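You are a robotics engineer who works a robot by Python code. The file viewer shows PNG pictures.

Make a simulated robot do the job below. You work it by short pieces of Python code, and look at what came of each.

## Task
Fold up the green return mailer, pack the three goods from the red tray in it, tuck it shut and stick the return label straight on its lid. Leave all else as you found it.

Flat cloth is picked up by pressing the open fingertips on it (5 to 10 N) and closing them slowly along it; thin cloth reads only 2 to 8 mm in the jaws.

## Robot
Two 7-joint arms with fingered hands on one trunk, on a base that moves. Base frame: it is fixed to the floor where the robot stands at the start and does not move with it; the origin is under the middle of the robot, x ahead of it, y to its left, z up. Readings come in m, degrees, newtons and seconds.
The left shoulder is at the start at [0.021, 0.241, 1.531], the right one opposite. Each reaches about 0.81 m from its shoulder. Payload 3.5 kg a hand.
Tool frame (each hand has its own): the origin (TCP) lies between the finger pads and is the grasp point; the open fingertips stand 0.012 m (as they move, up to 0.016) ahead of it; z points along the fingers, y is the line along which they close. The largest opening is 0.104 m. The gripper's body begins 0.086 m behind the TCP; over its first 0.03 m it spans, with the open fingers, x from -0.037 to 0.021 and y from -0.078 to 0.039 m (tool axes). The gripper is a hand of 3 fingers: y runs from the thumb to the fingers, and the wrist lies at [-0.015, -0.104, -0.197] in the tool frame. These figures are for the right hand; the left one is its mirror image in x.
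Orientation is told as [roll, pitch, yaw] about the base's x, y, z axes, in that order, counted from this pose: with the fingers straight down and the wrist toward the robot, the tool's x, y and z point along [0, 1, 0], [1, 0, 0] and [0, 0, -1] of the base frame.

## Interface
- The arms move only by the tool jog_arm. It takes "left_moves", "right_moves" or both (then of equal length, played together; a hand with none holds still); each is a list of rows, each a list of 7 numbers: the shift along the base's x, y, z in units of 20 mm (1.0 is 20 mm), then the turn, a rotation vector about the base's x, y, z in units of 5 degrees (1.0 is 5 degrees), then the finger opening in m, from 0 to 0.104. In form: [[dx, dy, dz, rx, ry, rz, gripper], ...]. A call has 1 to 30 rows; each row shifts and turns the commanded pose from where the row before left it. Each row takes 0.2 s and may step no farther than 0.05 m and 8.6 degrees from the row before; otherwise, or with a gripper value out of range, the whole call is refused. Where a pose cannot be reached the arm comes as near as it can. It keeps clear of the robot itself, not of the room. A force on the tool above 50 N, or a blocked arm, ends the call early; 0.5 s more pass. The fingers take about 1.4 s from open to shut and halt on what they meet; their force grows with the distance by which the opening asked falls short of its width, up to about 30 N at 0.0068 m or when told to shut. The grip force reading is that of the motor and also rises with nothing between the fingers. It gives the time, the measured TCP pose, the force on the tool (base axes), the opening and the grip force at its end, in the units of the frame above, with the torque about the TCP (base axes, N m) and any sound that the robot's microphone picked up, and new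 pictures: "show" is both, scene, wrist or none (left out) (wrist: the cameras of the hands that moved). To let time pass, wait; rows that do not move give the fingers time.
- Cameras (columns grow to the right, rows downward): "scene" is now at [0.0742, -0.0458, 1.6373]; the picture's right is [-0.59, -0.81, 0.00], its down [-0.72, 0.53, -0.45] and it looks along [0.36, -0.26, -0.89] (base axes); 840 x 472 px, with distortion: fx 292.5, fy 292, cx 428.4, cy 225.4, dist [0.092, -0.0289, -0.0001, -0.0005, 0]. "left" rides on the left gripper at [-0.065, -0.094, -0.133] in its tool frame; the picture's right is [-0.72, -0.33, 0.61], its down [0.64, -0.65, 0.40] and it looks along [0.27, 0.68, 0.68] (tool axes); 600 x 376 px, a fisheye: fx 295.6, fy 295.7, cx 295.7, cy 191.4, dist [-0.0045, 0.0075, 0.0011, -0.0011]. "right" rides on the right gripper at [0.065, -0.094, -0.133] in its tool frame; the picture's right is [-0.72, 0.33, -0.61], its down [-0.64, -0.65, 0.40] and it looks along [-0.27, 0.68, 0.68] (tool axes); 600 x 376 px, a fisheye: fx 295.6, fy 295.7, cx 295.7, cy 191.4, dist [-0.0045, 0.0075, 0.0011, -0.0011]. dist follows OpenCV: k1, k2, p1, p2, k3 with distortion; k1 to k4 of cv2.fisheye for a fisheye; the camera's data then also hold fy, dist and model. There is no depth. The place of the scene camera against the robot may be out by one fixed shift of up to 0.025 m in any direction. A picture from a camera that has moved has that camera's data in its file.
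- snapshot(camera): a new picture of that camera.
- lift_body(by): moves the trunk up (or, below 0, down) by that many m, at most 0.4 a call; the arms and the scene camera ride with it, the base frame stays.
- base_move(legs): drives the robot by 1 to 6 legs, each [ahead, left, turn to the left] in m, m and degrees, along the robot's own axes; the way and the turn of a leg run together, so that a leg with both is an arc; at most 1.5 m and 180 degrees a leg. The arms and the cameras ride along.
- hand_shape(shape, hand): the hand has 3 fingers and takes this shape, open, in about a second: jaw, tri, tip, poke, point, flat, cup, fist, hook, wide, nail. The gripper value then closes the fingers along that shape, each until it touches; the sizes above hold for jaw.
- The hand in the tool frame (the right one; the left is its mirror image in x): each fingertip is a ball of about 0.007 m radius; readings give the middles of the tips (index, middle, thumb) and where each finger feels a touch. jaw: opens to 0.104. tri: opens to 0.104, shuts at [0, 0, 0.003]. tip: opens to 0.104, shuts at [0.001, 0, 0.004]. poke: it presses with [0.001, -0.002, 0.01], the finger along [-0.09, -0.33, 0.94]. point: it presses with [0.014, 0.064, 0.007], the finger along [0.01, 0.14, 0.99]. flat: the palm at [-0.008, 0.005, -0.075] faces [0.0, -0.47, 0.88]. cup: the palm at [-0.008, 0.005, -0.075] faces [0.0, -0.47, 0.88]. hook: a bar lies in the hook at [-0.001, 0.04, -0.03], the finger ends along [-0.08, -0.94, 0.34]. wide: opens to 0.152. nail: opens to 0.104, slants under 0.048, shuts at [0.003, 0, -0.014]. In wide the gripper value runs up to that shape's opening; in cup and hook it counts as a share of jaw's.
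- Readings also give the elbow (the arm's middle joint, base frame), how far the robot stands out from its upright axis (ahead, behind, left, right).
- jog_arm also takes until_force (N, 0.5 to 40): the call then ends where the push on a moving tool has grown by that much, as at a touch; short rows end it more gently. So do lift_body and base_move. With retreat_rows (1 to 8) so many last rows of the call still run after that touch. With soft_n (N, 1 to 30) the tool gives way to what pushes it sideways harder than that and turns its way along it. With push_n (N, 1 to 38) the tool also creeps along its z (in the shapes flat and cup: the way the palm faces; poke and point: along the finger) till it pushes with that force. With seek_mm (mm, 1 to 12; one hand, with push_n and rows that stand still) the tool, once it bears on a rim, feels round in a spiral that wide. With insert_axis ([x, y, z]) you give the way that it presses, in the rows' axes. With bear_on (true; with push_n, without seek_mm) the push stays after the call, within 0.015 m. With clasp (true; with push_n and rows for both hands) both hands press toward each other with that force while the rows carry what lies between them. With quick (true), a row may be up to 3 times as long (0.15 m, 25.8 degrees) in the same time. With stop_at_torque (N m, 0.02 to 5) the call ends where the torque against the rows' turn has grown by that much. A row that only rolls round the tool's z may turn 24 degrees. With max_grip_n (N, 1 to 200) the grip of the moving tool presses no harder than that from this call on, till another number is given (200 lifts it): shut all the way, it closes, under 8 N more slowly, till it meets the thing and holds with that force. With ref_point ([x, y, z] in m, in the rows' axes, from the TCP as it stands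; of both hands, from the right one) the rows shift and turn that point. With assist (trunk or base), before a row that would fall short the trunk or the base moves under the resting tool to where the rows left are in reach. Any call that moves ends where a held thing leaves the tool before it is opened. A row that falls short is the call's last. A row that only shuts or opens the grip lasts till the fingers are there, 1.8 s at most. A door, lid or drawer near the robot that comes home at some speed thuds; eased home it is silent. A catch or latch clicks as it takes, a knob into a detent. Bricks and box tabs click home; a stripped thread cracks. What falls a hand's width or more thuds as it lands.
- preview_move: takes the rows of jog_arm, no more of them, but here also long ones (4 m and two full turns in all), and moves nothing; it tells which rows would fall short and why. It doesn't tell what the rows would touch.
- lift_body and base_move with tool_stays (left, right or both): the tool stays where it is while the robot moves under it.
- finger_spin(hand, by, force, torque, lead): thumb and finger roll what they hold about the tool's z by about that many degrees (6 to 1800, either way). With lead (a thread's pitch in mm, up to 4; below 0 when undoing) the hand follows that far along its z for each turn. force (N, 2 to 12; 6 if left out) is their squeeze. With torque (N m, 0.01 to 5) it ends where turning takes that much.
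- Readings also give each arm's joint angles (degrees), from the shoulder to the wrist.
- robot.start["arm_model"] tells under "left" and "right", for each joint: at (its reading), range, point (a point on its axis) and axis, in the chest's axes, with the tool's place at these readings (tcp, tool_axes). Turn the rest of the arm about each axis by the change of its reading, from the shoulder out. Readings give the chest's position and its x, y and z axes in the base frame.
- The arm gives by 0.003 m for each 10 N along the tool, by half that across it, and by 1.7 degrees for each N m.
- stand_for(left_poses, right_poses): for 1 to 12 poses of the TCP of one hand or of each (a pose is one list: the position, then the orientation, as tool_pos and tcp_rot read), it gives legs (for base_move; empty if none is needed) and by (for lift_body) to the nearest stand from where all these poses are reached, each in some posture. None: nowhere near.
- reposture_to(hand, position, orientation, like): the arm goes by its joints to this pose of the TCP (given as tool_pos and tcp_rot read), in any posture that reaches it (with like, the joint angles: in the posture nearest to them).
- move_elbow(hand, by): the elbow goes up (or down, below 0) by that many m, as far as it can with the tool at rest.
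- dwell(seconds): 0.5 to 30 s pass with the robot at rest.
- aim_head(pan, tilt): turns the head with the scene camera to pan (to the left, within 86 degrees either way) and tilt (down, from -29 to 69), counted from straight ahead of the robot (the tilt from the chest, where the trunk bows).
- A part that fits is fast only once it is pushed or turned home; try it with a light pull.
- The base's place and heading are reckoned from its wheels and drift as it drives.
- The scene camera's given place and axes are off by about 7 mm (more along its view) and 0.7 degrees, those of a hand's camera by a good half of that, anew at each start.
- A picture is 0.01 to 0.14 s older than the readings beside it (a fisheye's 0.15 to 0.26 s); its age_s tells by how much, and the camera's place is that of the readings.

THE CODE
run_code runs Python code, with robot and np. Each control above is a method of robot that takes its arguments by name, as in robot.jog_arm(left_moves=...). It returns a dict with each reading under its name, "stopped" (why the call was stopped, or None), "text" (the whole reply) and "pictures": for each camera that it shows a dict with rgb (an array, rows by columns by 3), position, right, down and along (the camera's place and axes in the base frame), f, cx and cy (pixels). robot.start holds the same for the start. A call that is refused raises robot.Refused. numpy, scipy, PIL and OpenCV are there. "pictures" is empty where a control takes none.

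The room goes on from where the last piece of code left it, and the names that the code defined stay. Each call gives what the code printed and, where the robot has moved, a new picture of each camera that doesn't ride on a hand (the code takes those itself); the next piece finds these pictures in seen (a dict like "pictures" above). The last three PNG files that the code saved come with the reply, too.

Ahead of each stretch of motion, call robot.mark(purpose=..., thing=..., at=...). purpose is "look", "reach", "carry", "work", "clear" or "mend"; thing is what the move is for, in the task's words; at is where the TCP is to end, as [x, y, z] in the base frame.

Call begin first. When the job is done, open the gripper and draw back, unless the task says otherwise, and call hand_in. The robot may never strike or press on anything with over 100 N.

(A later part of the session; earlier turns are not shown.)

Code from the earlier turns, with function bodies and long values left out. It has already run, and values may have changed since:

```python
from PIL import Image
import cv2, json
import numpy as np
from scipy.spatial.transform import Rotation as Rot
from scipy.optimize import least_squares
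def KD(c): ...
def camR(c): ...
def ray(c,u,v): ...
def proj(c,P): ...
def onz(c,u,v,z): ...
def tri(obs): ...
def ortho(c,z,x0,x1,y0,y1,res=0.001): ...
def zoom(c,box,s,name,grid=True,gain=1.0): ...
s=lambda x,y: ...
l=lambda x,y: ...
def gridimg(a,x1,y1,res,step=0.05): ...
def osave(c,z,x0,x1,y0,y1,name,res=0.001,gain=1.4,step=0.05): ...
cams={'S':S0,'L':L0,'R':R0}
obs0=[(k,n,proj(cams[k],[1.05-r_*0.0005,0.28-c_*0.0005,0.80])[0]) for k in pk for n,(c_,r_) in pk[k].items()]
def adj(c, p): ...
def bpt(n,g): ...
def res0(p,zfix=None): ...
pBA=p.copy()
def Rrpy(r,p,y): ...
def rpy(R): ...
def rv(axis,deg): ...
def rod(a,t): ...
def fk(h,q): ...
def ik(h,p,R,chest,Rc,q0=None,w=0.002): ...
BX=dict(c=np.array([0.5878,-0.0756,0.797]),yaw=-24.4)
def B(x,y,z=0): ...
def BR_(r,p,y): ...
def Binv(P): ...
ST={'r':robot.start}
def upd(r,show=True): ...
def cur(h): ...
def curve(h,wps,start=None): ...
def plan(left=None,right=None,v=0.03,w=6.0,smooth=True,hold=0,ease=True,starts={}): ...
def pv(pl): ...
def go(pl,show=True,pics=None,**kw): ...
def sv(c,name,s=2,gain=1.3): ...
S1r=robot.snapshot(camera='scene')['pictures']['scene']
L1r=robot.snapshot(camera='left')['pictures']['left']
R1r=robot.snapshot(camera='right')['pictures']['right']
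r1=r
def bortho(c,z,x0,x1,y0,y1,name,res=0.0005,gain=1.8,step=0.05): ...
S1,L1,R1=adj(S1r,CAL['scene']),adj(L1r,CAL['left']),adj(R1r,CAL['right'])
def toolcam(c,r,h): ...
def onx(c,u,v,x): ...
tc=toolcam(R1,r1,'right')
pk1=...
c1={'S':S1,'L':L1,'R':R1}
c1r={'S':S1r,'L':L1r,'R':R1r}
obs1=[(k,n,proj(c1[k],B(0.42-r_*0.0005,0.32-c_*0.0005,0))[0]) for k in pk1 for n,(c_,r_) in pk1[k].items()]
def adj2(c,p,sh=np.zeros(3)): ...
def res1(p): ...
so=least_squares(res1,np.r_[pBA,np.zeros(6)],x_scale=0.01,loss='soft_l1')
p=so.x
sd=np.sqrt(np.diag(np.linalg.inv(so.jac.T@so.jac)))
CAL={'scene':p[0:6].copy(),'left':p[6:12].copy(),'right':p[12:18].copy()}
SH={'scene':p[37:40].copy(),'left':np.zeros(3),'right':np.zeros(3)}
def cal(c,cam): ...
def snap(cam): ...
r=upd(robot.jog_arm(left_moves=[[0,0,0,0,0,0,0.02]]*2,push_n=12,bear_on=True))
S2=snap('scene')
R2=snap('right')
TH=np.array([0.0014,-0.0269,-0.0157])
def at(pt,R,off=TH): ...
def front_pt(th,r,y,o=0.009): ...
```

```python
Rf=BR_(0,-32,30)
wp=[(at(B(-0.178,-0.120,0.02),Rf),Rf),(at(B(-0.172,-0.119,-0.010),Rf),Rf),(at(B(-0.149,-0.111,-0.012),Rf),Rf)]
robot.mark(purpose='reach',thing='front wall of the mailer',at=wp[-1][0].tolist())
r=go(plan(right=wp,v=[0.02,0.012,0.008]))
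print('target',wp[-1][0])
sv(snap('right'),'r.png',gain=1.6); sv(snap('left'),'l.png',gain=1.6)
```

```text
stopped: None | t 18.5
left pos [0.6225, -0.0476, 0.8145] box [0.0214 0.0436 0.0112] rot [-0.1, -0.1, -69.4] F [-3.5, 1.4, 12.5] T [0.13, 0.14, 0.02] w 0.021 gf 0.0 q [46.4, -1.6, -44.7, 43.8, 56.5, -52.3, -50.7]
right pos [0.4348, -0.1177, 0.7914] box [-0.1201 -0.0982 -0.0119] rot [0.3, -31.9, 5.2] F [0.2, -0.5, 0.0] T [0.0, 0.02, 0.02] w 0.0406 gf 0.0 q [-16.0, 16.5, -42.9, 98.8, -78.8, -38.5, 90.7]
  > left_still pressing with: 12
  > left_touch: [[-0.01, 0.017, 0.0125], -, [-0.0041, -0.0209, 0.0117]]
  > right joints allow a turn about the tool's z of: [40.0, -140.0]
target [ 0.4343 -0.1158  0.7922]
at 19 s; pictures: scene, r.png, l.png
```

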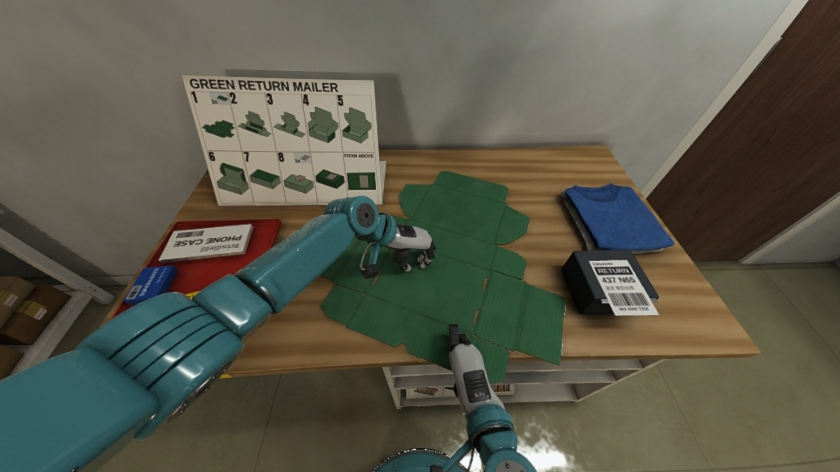

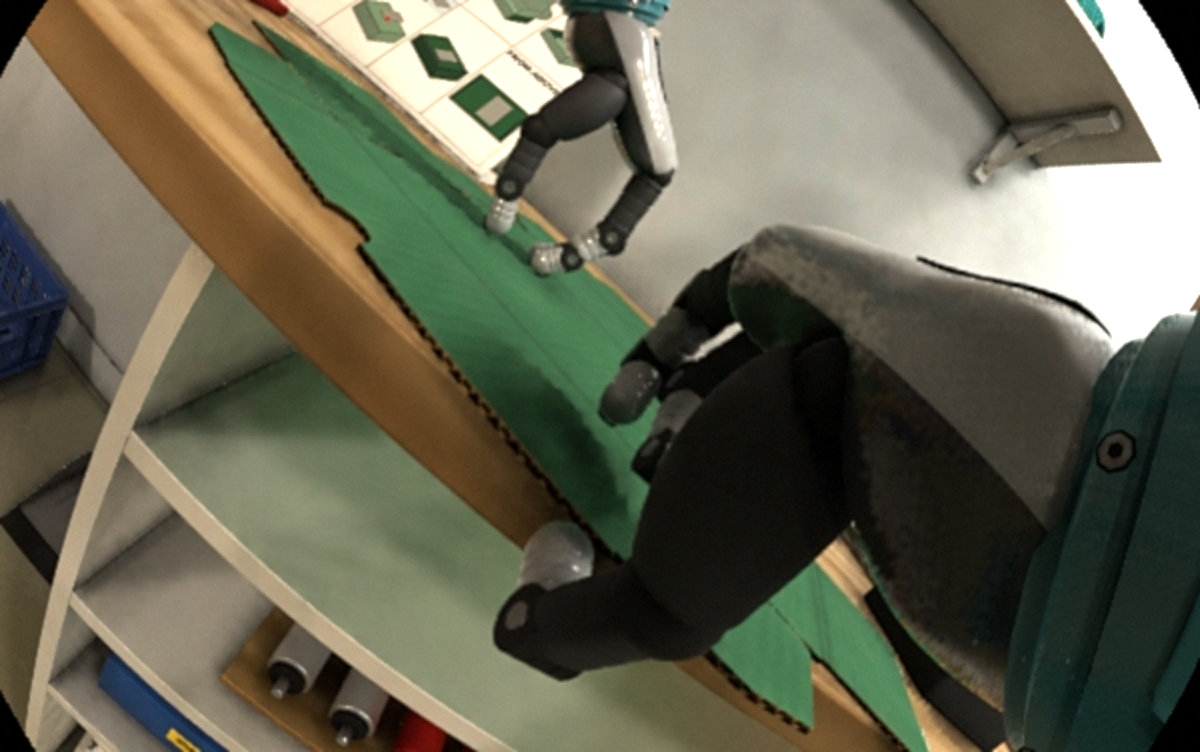

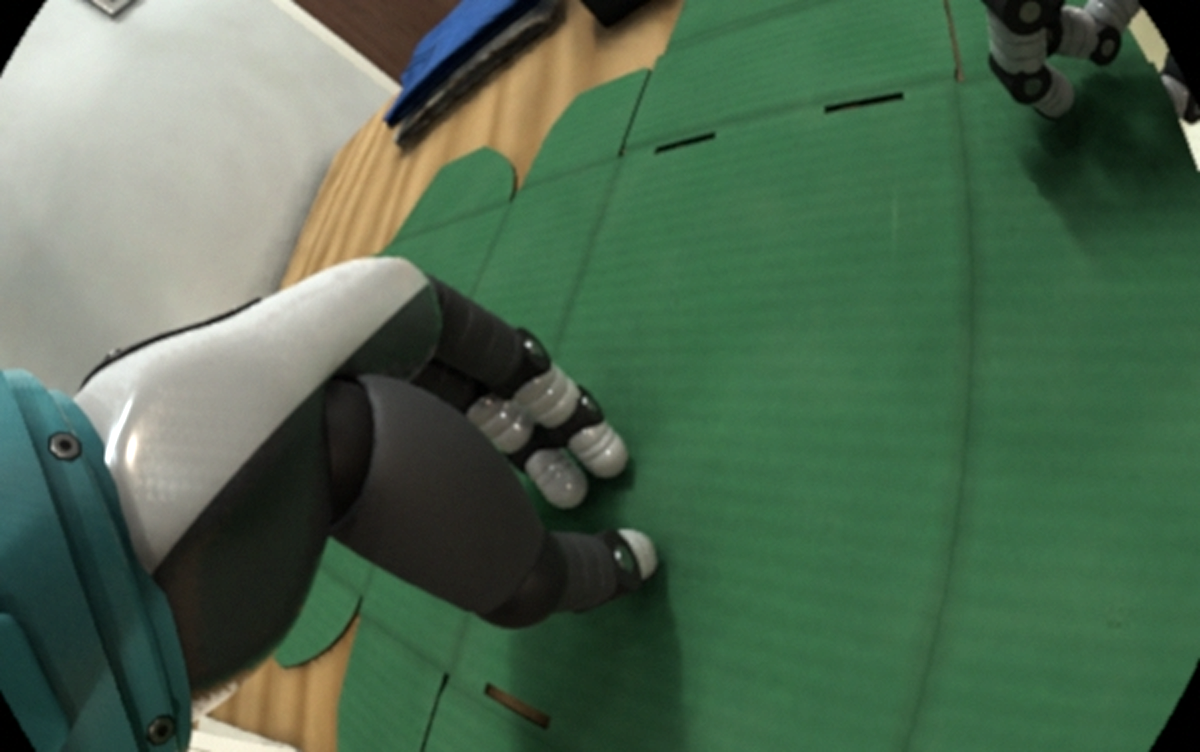

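```python
robot.mark(purpose='work',thing='front wall of the mailer',at=at(front_pt(115,0.055,-0.09),Rf).tolist())
wp=[(at(front_pt(t,r_,y),Rf),Rf) for t,r_,y in [(12,0.068,-0.108),(30,0.063,-0.10),(55,0.057,-0.092)]]
r=go(plan(right=wp,v=0.012,hold=2))
sv(snap('right'),'r.png',gain=1.6); sv(snap('left'),'l.png',gain=1.6)
```

```text
stopped: None | t 20.8
left pos [0.626, -0.0491, 0.8191] box [0.0252 0.0437 0.0158] rot [0.3, -0.4, -69.6] F [5.6, -1.9, 12.6] T [0.18, 0.02, -0.03] w 0.0199 gf 0.0 q [46.6, -1.5, -44.6, 44.3, 56.5, -52.3, -50.7]
right pos [0.4674, -0.11, 0.8439] box [-0.0937 -0.0776  0.0406] rot [-0.4, -32.4, 5.6] F [-3.8, -0.2, -4.2] T [0.02, -0.11, 0.01] w 0.0417 gf 0.1 q [-13.5, 15.7, -41.6, 108.2, -64.0, -40.7, 72.5]
  > left_mean force: [3.99, -0.13, 12.55]
  > left_still pressing with: 12
  > left_touch: [-, -, [-0.0022, -0.0173, 0.0112]]
  > right_mean force: [-2.81, -0.55, -4.6]
  > right_touch: [-, -, [0.0012, -0.0236, -0.018]]
  > right joints allow a turn about the tool's z of: [30.0, -310.0]
at 21 s; pictures: scene, r.png, l.png
```

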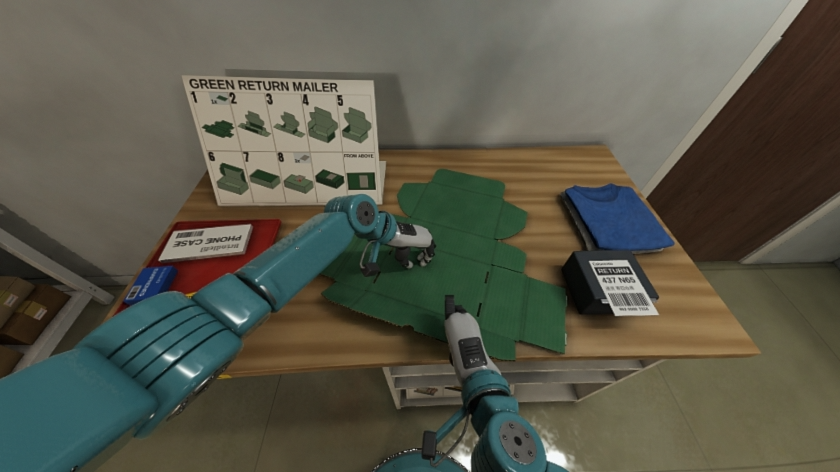

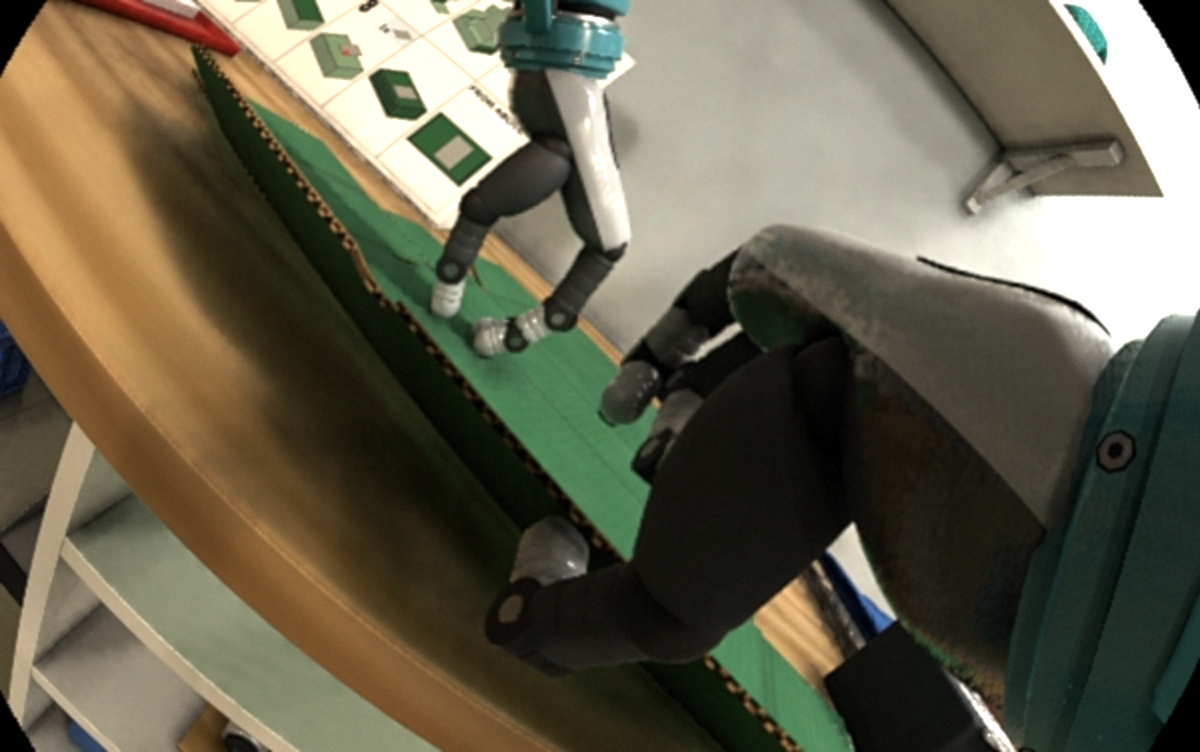

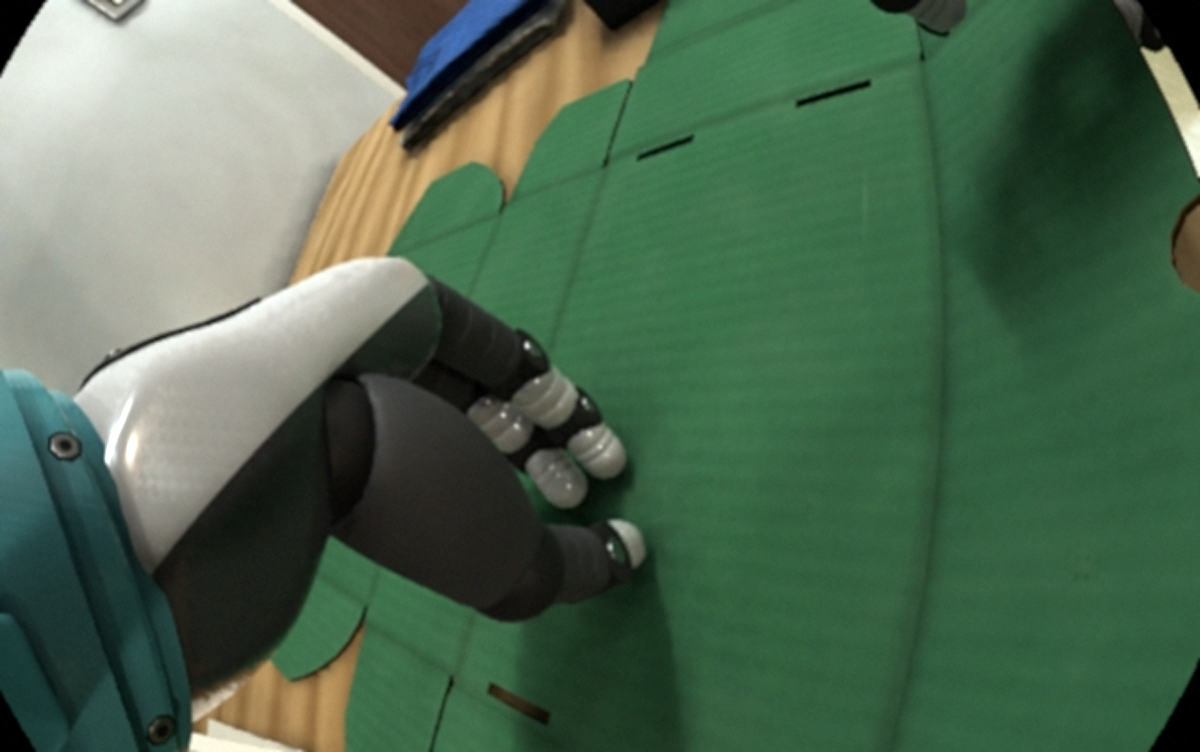

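```python
r=upd(robot.jog_arm(left_moves=[[0,0,0,0,0,0,0.02]]*4,push_n=26,bear_on=True))
A_=0.0785;B_=0.1215;H_=0.0765
def mir(P): return [(x,-y) for x,y in P]
PAN={}
def addp(n,par,pt,ax,poly): PAN[n]=dict(par=par,pt=np.array([pt[0],pt[1],0.]),ax=np.array([ax[0],ax[1],0.]),poly=np.array([(x,y,0.) for x,y in poly]))
addp('base',None,(0,0),(1,0),[(-A_,-B_),(A_,-B_),(A_,B_),(-A_,B_)])
E=0.119;XF=0.155;XL=0.305;XT=0.376;YL=0.111
addp('front','base',(-A_,0),(0,1),[(-A_,-E),(-A_,E),(-XF,E),(-XF,0.011),(-0.147,0.008),(-0.144,0),(-0.147,-0.008),(-XF,-0.011),(-XF,-E)])
addp('back','base',(A_,0),(0,-1),[(A_,-E),(A_,E),(XF,E),(XF,-E)])
addp('lid','back',(XF,0),(0,-1),[(XF,-YL),(XF,YL),(XL,YL),(XL,-YL)])
addp('tuck','lid',(XL,0),(0,-1),[(XL,-0.105),(XL,0.105),(XT-0.018,0.105),(XT-0.005,0.10),(XT,0.087),(XT,-0.087),(XT-0.005,-0.10),(XT-0.018,-0.105)])
for s_,sg in (('L',1),('R',-1)):
    m=(lambda P:P) if sg>0 else mir
    addp('fe'+s_,'front',(0,sg*E),(sg,0),m([(-0.0815,E),(-0.0815,0.1915),(-0.1365,0.1915),(-0.149,0.167),(-0.152,E)]))
    addp('be'+s_,'back',(0,sg*E),(sg,0),m([(0.0815,E),(0.0815,0.1915),(0.1365,0.1915),(0.149,0.167),(0.152,E)]))
    addp('out'+s_,'base',(0,sg*B_),(sg,0),m([(-0.079,B_),(0.079,B_),(0.079,0.199),(-0.079,0.199)]))
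    addp('top'+s_,'out'+s_,(0,sg*0.199),(sg,0),m([(-0.074,0.199),(0.074,0.199),(0.074,0.2065),(-0.074,0.2065)]))
    addp('in'+s_,'top'+s_,(0,sg*0.2065),(sg,0),m([(-0.074,0.2065),(0.074,0.2065),(0.0715,0.28),(0.055,0.28),(0.053,0.284),(0.029,0.284),(0.027,0.28),(-0.027,0.28),(-0.029,0.284),(-0.053,0.284),(-0.055,0.28),(-0.0715,0.28)]))
    addp('fl'+s_,'lid',(0,sg*YL),(sg,0),m([(0.157,YL),(0.160,0.127),(0.170,0.142),(0.19,0.160),(0.22,0.178),(0.275,0.178),(0.299,YL)]))
ANG={n:0. for n in PAN}
def ptf(n,ang,pose=None):
    P=PAN[n]
    if P['par'] is None:
        pose=np.zeros(6) if pose is None else np.array(pose)
        Rb=rv([0,0,1],BX['yaw']); return Rb@Rot.from_euler('xyz',pose[3:],degrees=True).as_matrix(),BX['c']+Rb@pose[:3]
    R,t=ptf(P['par'],ang,pose); Ri=rv(P['ax'],ang[n]) if ang[n] else np.eye(3)
    return R@Ri,t+R@(P['pt']-Ri@P['pt'])
def PP(n,x,y,z=0,ang=None,pose=None):
    R,t=ptf(n,{**ANG,**(ang or {})},pose); return R@np.array([x,y,z])+t
SLOT=[[(x0,sg*0.1125),(x1,sg*0.1125),(x1,sg*0.1185),(x0,sg*0.1185)] for sg in (1,-1) for x0,x1 in ((0.025,0.057),(-0.057,-0.025))]
def overlay(c,name,ang=None,pose=None,box=None,s=3,gain=1.6,pts=None,draw=True):
    H,W=c['rgb'].shape[:2]; x0,y0,x1,y1=box or (0,0,W,H)
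    a=cv2.resize(c['rgb'][y0:y1,x0:x1],None,fx=s,fy=s,interpolation=cv2.INTER_CUBIC); a=np.clip(a*float(gain),0,255).astype(np.uint8)
    an={**ANG,**(ang or {})}
    polys=[(n,P['poly']) for n,P in PAN.items()]+[('base',np.array([(x,y,0) for x,y in q])) for q in SLOT]
    for n,poly in (polys if draw else []):
        R,t=ptf(n,an,pose); Q=poly@R.T+t; Q=np.vstack([Q,Q[:1]])
        D=np.vstack([np.linspace(Q[i],Q[i+1],max(2,int(np.linalg.norm(Q[i+1]-Q[i])/0.003))) for i in range(len(Q)-1)])
        ok=(D-c['position'])@np.array(c['along'])>0.0
        for u,v in (proj(c,D[ok])-[x0,y0]+0.5)*s if ok.any() else []:
            if 0<=u<a.shape[1] and 0<=v<a.shape[0]: cv2.circle(a,(int(u),int(v)),1,(255,60,255),-1) if s>=5 else cv2.rectangle(a,(int(u),int(v)),(int(u)+1,int(v)+1),(255,60,255),-1)
    for P in (pts if pts is not None else []):
        u,v=(proj(c,P)[0]-[x0,y0]+0.5)*s; cv2.drawMarker(a,(int(u),int(v)),(255,0,0),cv2.MARKER_CROSS,12,1)
    st=10 if s>=5 else 20
    for u in range((x0//st+1)*st,x1,st):
        X=int((u-x0+.5)*s); cv2.line(a,(X,0),(X,8),(255,255,0),1); cv2.putText(a,str(u),(X-12,20),0,0.38,(255,255,0),1)
    for v in range((y0//st+1)*st,y1,st):
        Y=int((v-y0+.5)*s); cv2.line(a,(0,Y),(8,Y),(255,255,0),1); cv2.putText(a,str(v),(10,Y+4),0,0.38,(255,255,0),1)
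    Image.fromarray(a).save(name)
Sc,Lc,Rc_=snap('scene'),snap('left'),snap('right')
overlay(Sc,'a.png',{'front':45},box=(300,160,600,390),s=5); overlay(Lc,'l.png',{'front':45},s=2); overlay(Rc_,'r.png',{'front':45},s=2)
```

```text
stopped: None | t 22.1
left pos [0.6254, -0.0492, 0.8132] box [0.0247 0.0434 0.0099] rot [0.3, -0.1, -69.4] F [-2.6, 7.3, 26.7] T [0.29, 0.22, -0.06] w 0.0185 gf 5.3 q [47.3, -2.6, -44.4, 40.9, 57.0, -51.4, -52.5]
right pos [0.4672, -0.1093, 0.8452] box [-0.0942 -0.077   0.0419] rot [-0.4, -32.6, 5.5] F [-2.3, -1.1, -3.1] T [0.01, -0.09, 0.0] w 0.0417 gf 0.0 q [-13.4, 15.7, -41.5, 108.2, -64.1, -40.7, 72.6]
  > left_mean force: [2.92, 1.08, 20.9]
  > left_still pressing with: 26
  > left_touch: [[-0.0093, 0.0095, 0.0101], [0.0064, 0.0114, 0.0101], [-0.0046, -0.0129, 0.0098]]
  > right_mean force: [-1.49, 0.13, -4.79]
  > right_touch: [-, -, [0.0007, -0.0235, -0.0181]]
  > left joints allow a turn about the tool's z of: [10.0, -70.0]
at 22 s; pictures: scene, a.png, l.png, r.png
```

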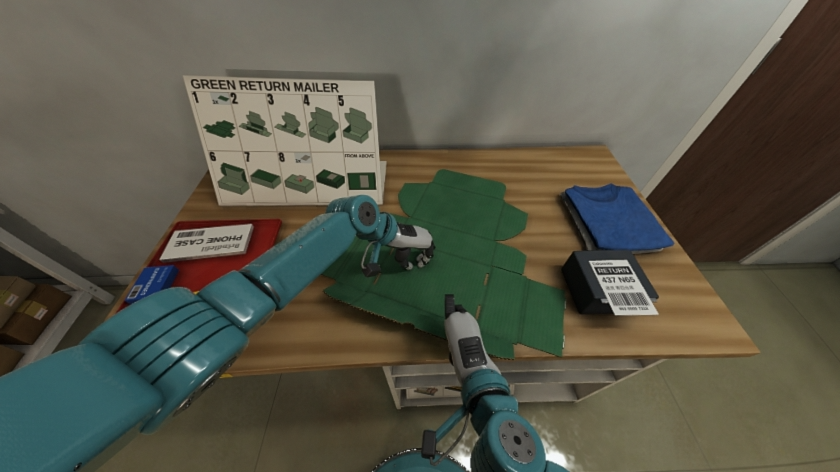

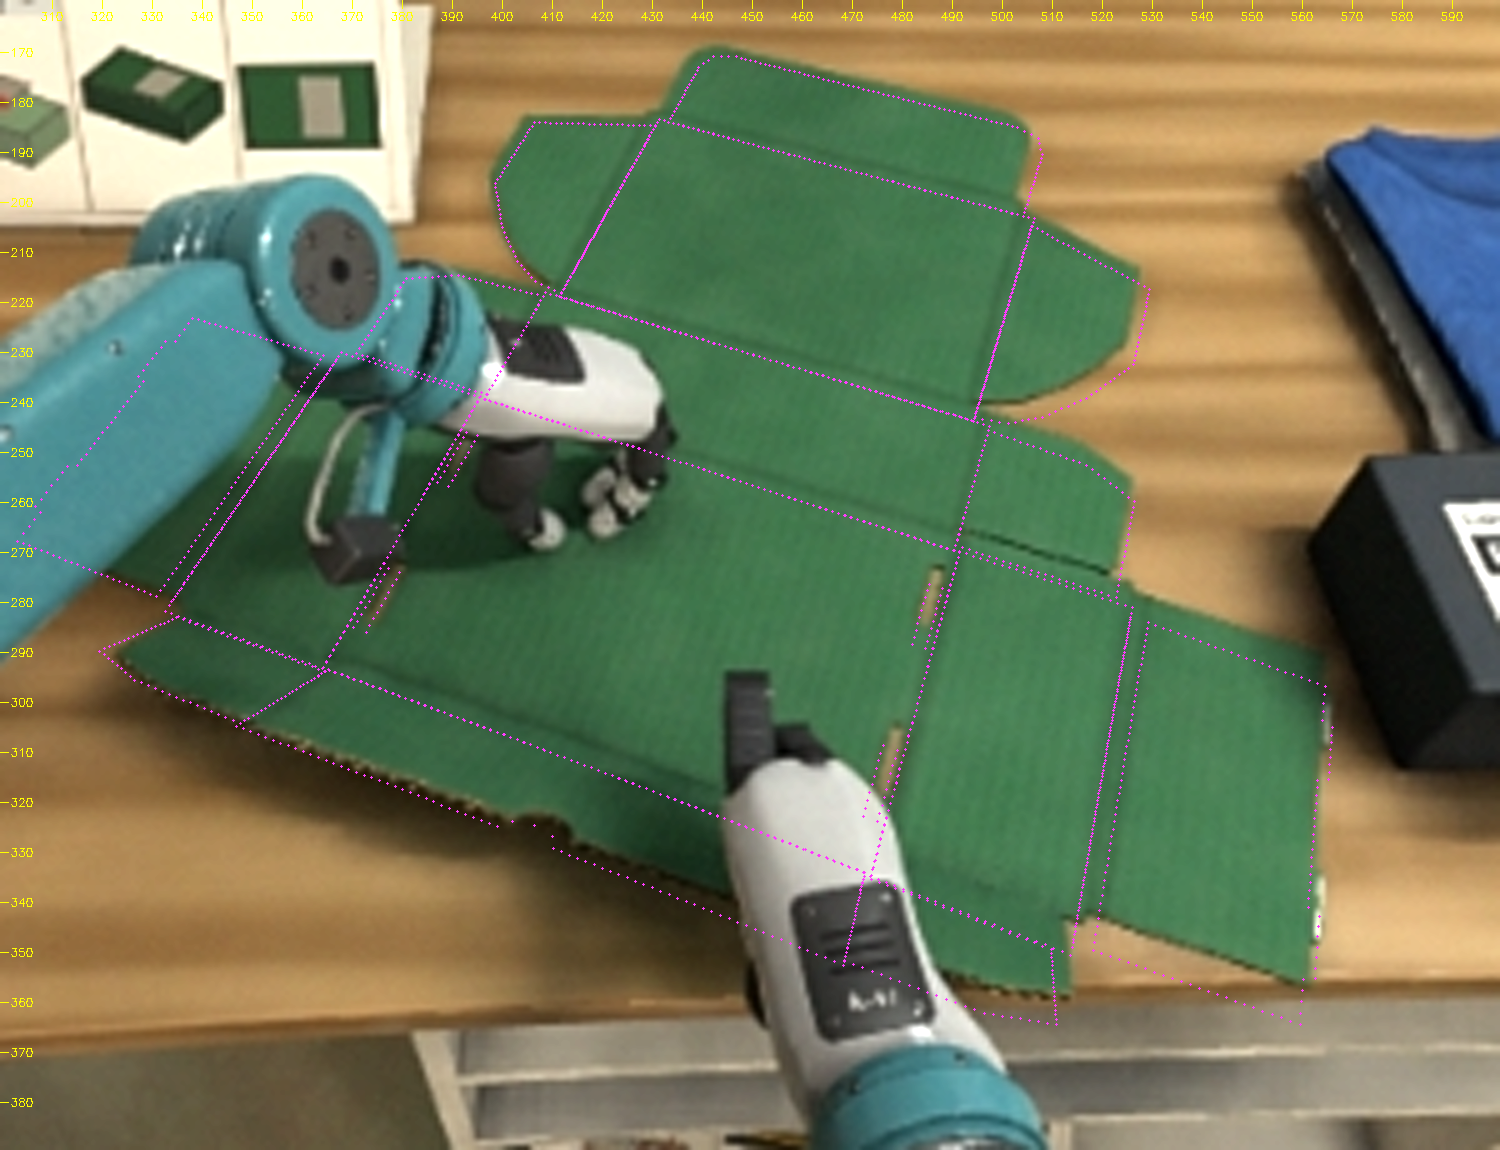

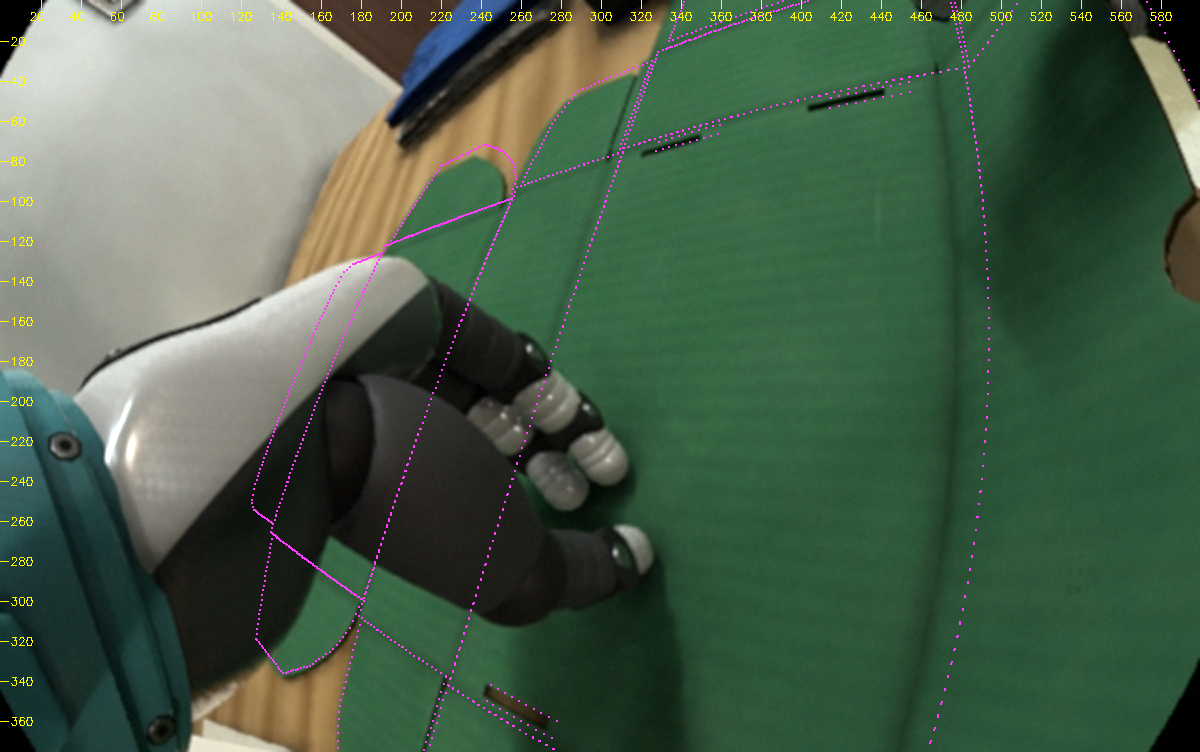

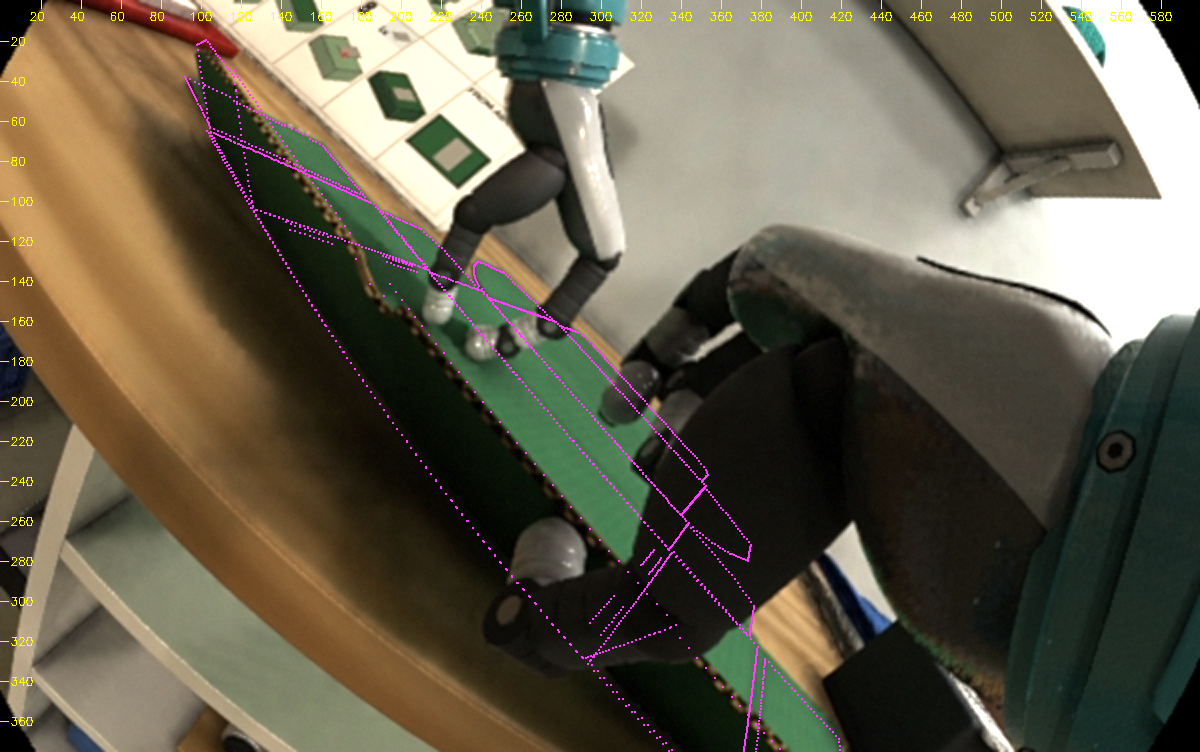

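```python
FP=dict(sfR=('base',-0.041,-0.1154),sbR=('base',0.041,-0.1154),sfL=('base',-0.041,0.1154),sbL=('base',0.041,0.1154),notch=('front',-0.144,0))
for s_,sg in (('L',1),('R',-1)):
    FP.update({'if'+s_:('in'+s_,-0.0715,sg*0.28),'ib'+s_:('in'+s_,0.0715,sg*0.28),'ft'+s_:('fl'+s_,0.275,sg*0.178),'eb'+s_:('be'+s_,0.1365,sg*0.1915),'ef'+s_:('fe'+s_,-0.1365,sg*0.1915),
     'eb0'+s_:('be'+s_,0.0815,sg*0.1915),'ef0'+s_:('fe'+s_,-0.0815,sg*0.1915),'B'+s_:('base',A_,sg*B_),'F'+s_:('base',-A_,sg*B_),'fw'+s_:('front',-XF,sg*E),'bw'+s_:('back',XF,sg*E),
     'lf'+s_:('lid',XL,sg*YL),'of'+s_:('out'+s_,-0.079,sg*0.199),'ob'+s_:('out'+s_,0.079,sg*0.199),'fm'+s_:('fl'+s_,0.22,sg*0.178)})
def fit(obs,free=(),dof=(0,1,5),apply=True):
    free=list(free); dof=list(dof)
    def un(p):
        pose=np.zeros(6); pose[dof]=p[:len(dof)]*np.array([0.001,0.001,0.001,1,1,1])[dof]; return pose,dict(zip(free,p[len(dof):]))
    def f(p):
        pose,an=un(p); o=[]
        for c,n,u,v in obs:
            q=FP[n] if isinstance(n,str) else n
            o+=list(proj(c,PP(*q,ang=an,pose=pose))[0]-[u,v])
        return np.r_[o,0.01*(p-p0)]
    p0=np.r_[np.zeros(len(dof)),[ANG[k] for k in free]]
    s_=least_squares(f,p0,loss='soft_l1',diff_step=None,x_scale=1.0); pose,an=un(s_.x)
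    print('pose',pose,{k:round(v,1) for k,v in an.items()}); print('res',np.round(s_.fun[:2*len(obs)].reshape(-1,2),1).tolist())
    if apply:
        BX['c']=BX['c']+rv([0,0,1],BX['yaw'])@np.array([pose[0],pose[1],0]); BX['yaw']+=pose[5]; ANG.update(an); print(BX)
    return pose,an
ANG['front']=45
fit([(Sc,'sbR',486,279),(Sc,'sfR',478,312),(Sc,'ibR',565,290.5),(Sc,'ifR',561,357.5),(Sc,'ftR',527.7,213),(Sc,'ftL',404.3,183),(Sc,'notch',408,322.5),(Lc,'sfR',422.5,49.3),(Lc,'sbR',335.3,72),(Lc,'sbL',257,353),(Lc,'notch',582,124)],['front'])
def tip(h,i):
    p,R=cur(h); return p+R@np.array(ST['r'][h+'_fingertips'][i])
print(Binv(tip('right',2)),[Binv(tip('left',i)) for i in range(3)])
```

```text
pose [ 0.0062 -0.0005  0.      0.      0.      1.5478] {'front': np.float64(46.1)}
res [[-0.3, 0.1], [-0.6, 0.2], [-0.8, 0.5], [0.4, -0.1], [-0.3, 0.9], [0.1, 0.1], [1.9, -0.9], [-0.0, -1.5], [-1.2, -0.8], [-1.1, 0.5], [0.4, -0.1]]
{'c': array([ 0.5903, -0.0814,  0.8033]), 'yaw': np.float64(-23.016170427430108)}
[-0.1323 -0.086   0.0405] [array([0.0227, 0.0337, 0.0076]), array([0.0373, 0.041 , 0.0069]), array([0.0125, 0.0515, 0.0089])]
at 22 s; pictures: none, as the robot has not moved
```

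```python
wp=[(at(front_pt(t,r_,y,0.010),Rf),Rf) for t,r_,y in [(62,0.064,-0.085),(80,0.062,-0.084),(100,0.061,-0.083),(120,0.060,-0.083)]]
r=go(plan(right=wp,v=0.012,hold=3))
Sc,Lc,Rc_=snap('scene'),snap('left'),snap('right')
overlay(Sc,'a.png',{'front':118},box=(300,160,600,390),s=5); overlay(Lc,'l.png',{'front':118},s=2); overlay(Rc_,'r.png',{'front':118},s=2)
```

```text
stopped: None | t 24.8
left pos [0.627, -0.049, 0.8133] box [0.0211 0.0442 0.01  ] rot [0.3, -0.7, -69.6] F [-0.8, 1.2, 24.4] T [0.11, 0.16, -0.01] w 0.0197 gf 2.9 q [47.1, -2.6, -44.2, 41.3, 57.4, -51.2, -52.7]
right pos [0.5366, -0.133, 0.8624] box [-0.0293 -0.0685  0.0591] rot [0.4, -31.6, 5.5] F [-2.6, 2.6, 1.4] T [0.02, 0.05, -0.05] w 0.0417 gf 0.1 q [-2.4, 18.5, -39.0, 106.6, -45.9, -41.0, 63.5]
  > left_mean force: [-0.3, 2.62, 24.93]
  > left_still pressing with: 26
  > left_touch: [[-0.0086, 0.0131, 0.0104], [0.0063, 0.0129, 0.0106], [-0.0031, -0.0163, 0.0115]]
  > right_mean force: [-2.35, 2.01, 1.59]
  > right_touch: [-, -, [0.0027, -0.0228, -0.0077]]
  > right joints allow a turn about the tool's z of: [30.0, -110.0]
at 25 s; pictures: scene, a.png, l.png, r.png
```

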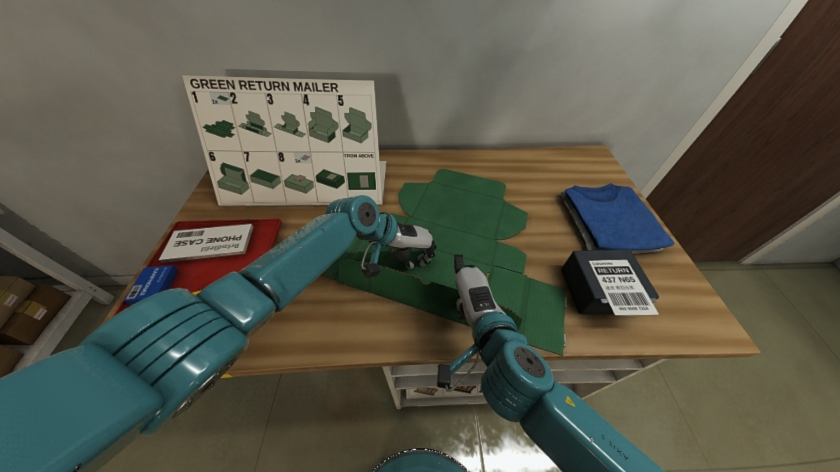

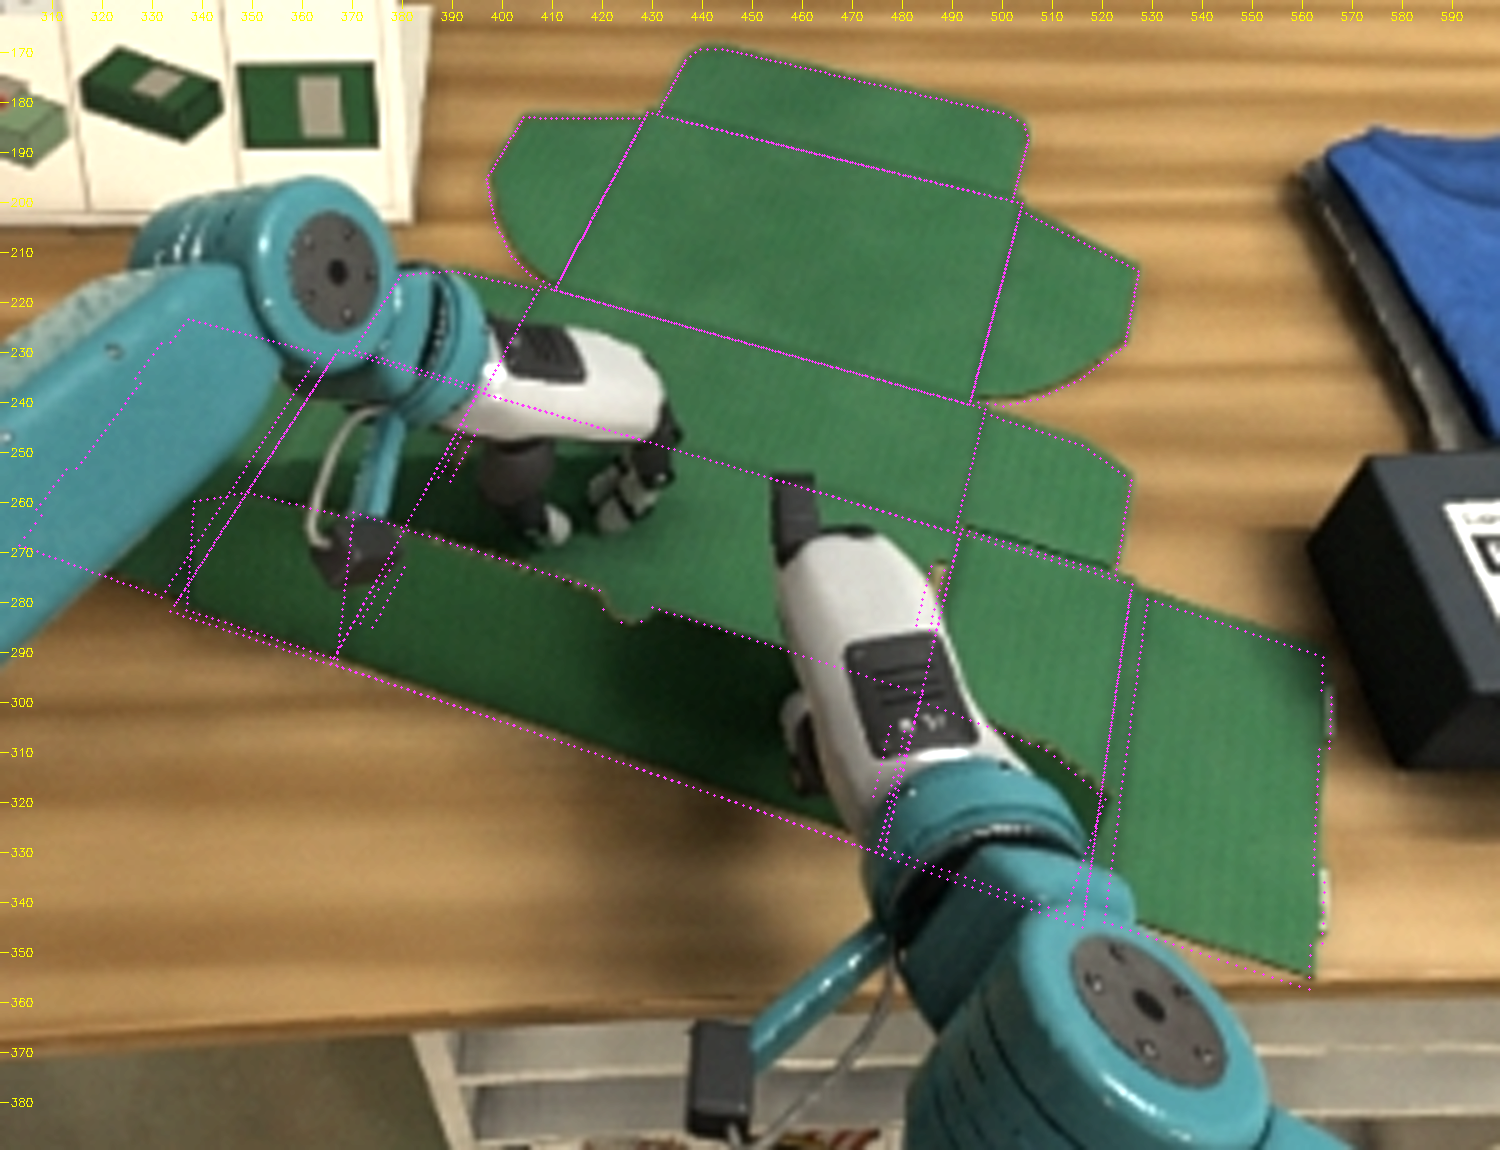

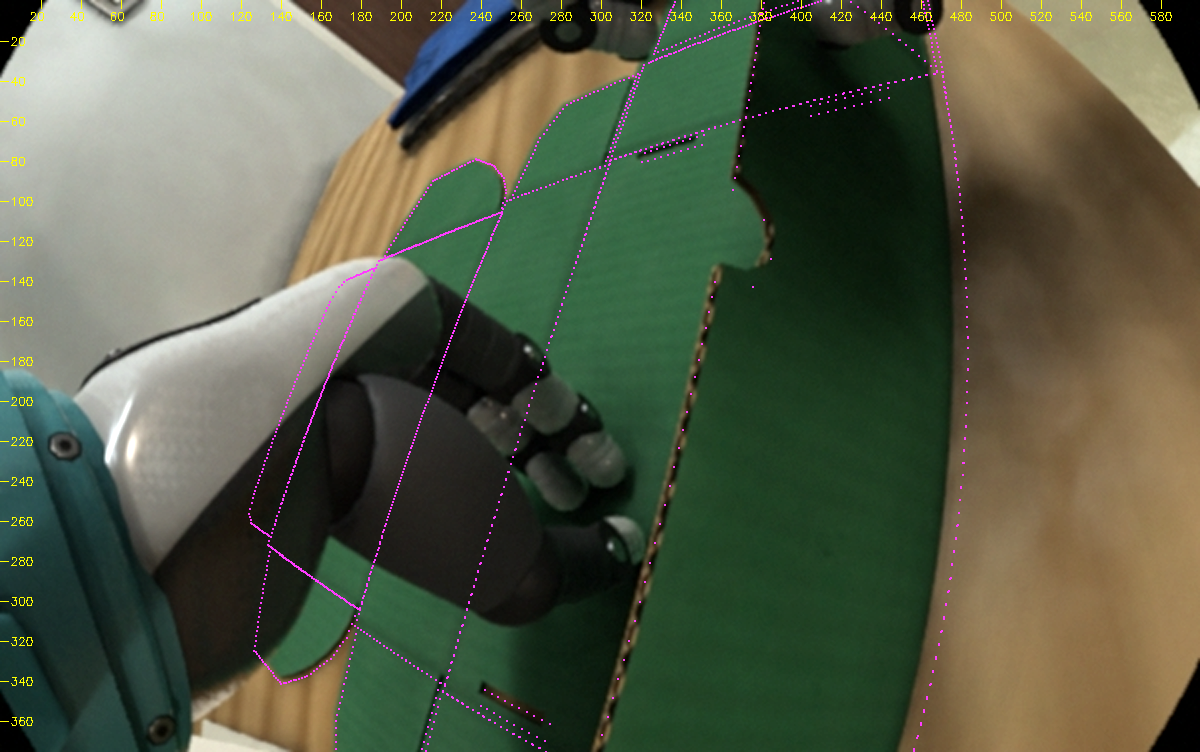

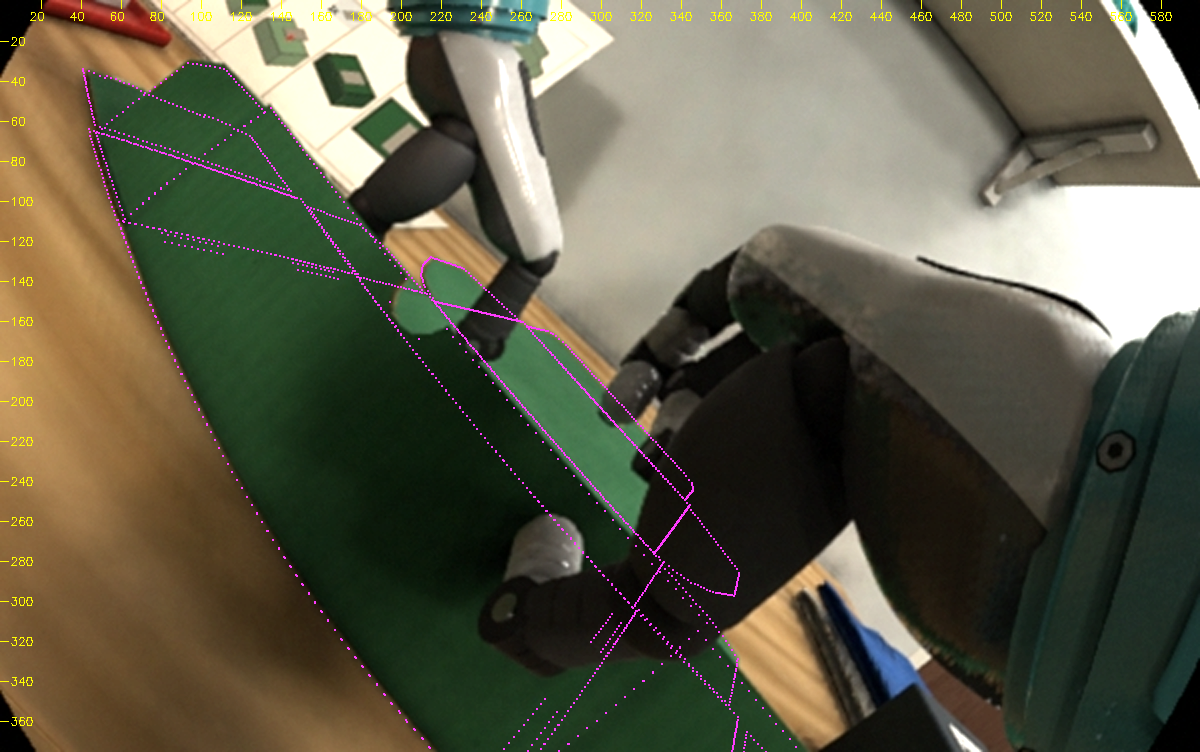

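```python
wp=[(at(front_pt(t,r_,y,0.010),Rf),Rf) for t,r_,y in [(98,0.060,-0.086),(68,0.058,-0.11)]]
robot.mark(purpose='reach',thing='right front ear of the mailer',at=wp[-1][0].tolist())
r=go(plan(right=wp,v=0.014,hold=3))
Sc,Lc,Rc_=snap('scene'),snap('left'),snap('right')
overlay(Sc,'a.png',{'front':90},box=(300,160,600,390),s=5); overlay(Lc,'l.png',{'front':90},s=2); overlay(Rc_,'r.png',{'front':90},s=2)
```

```text
stopped: None | t 27.7
left pos [0.6272, -0.0489, 0.8131] box [0.0212 0.0443 0.0098] rot [0.2, -0.7, -69.6] F [0.2, 2.5, 25.4] T [0.15, 0.17, 0.02] w 0.0211 gf 4.5 q [47.1, -2.5, -44.2, 41.5, 57.3, -51.2, -52.6]
right pos [0.4787, -0.1392, 0.8513] box [-0.0802 -0.0968  0.048 ] rot [-0.3, -31.7, 5.7] F [0.4, 0.5, -1.5] T [-0.02, 0.0, -0.06] w 0.0412 gf 0.0 q [-12.8, 20.1, -38.8, 111.6, -56.4, -40.0, 69.1]
  > left_mean force: [-0.3, 2.22, 25.26]
  > left_still pressing with: 26
  > left_touch: [[-0.0094, 0.0138, 0.0106], [0.007, 0.0124, 0.0111], [-0.0034, -0.0155, 0.0101]]
  > right_mean force: [-0.55, 0.18, -0.2]
  > right_touch: [-, -, [-0.0024, -0.0222, -0.0091]]
  > right joints allow a turn about the tool's z of: [40.0, -130.0]
at 28 s; pictures: scene, a.png, l.png, r.png
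```

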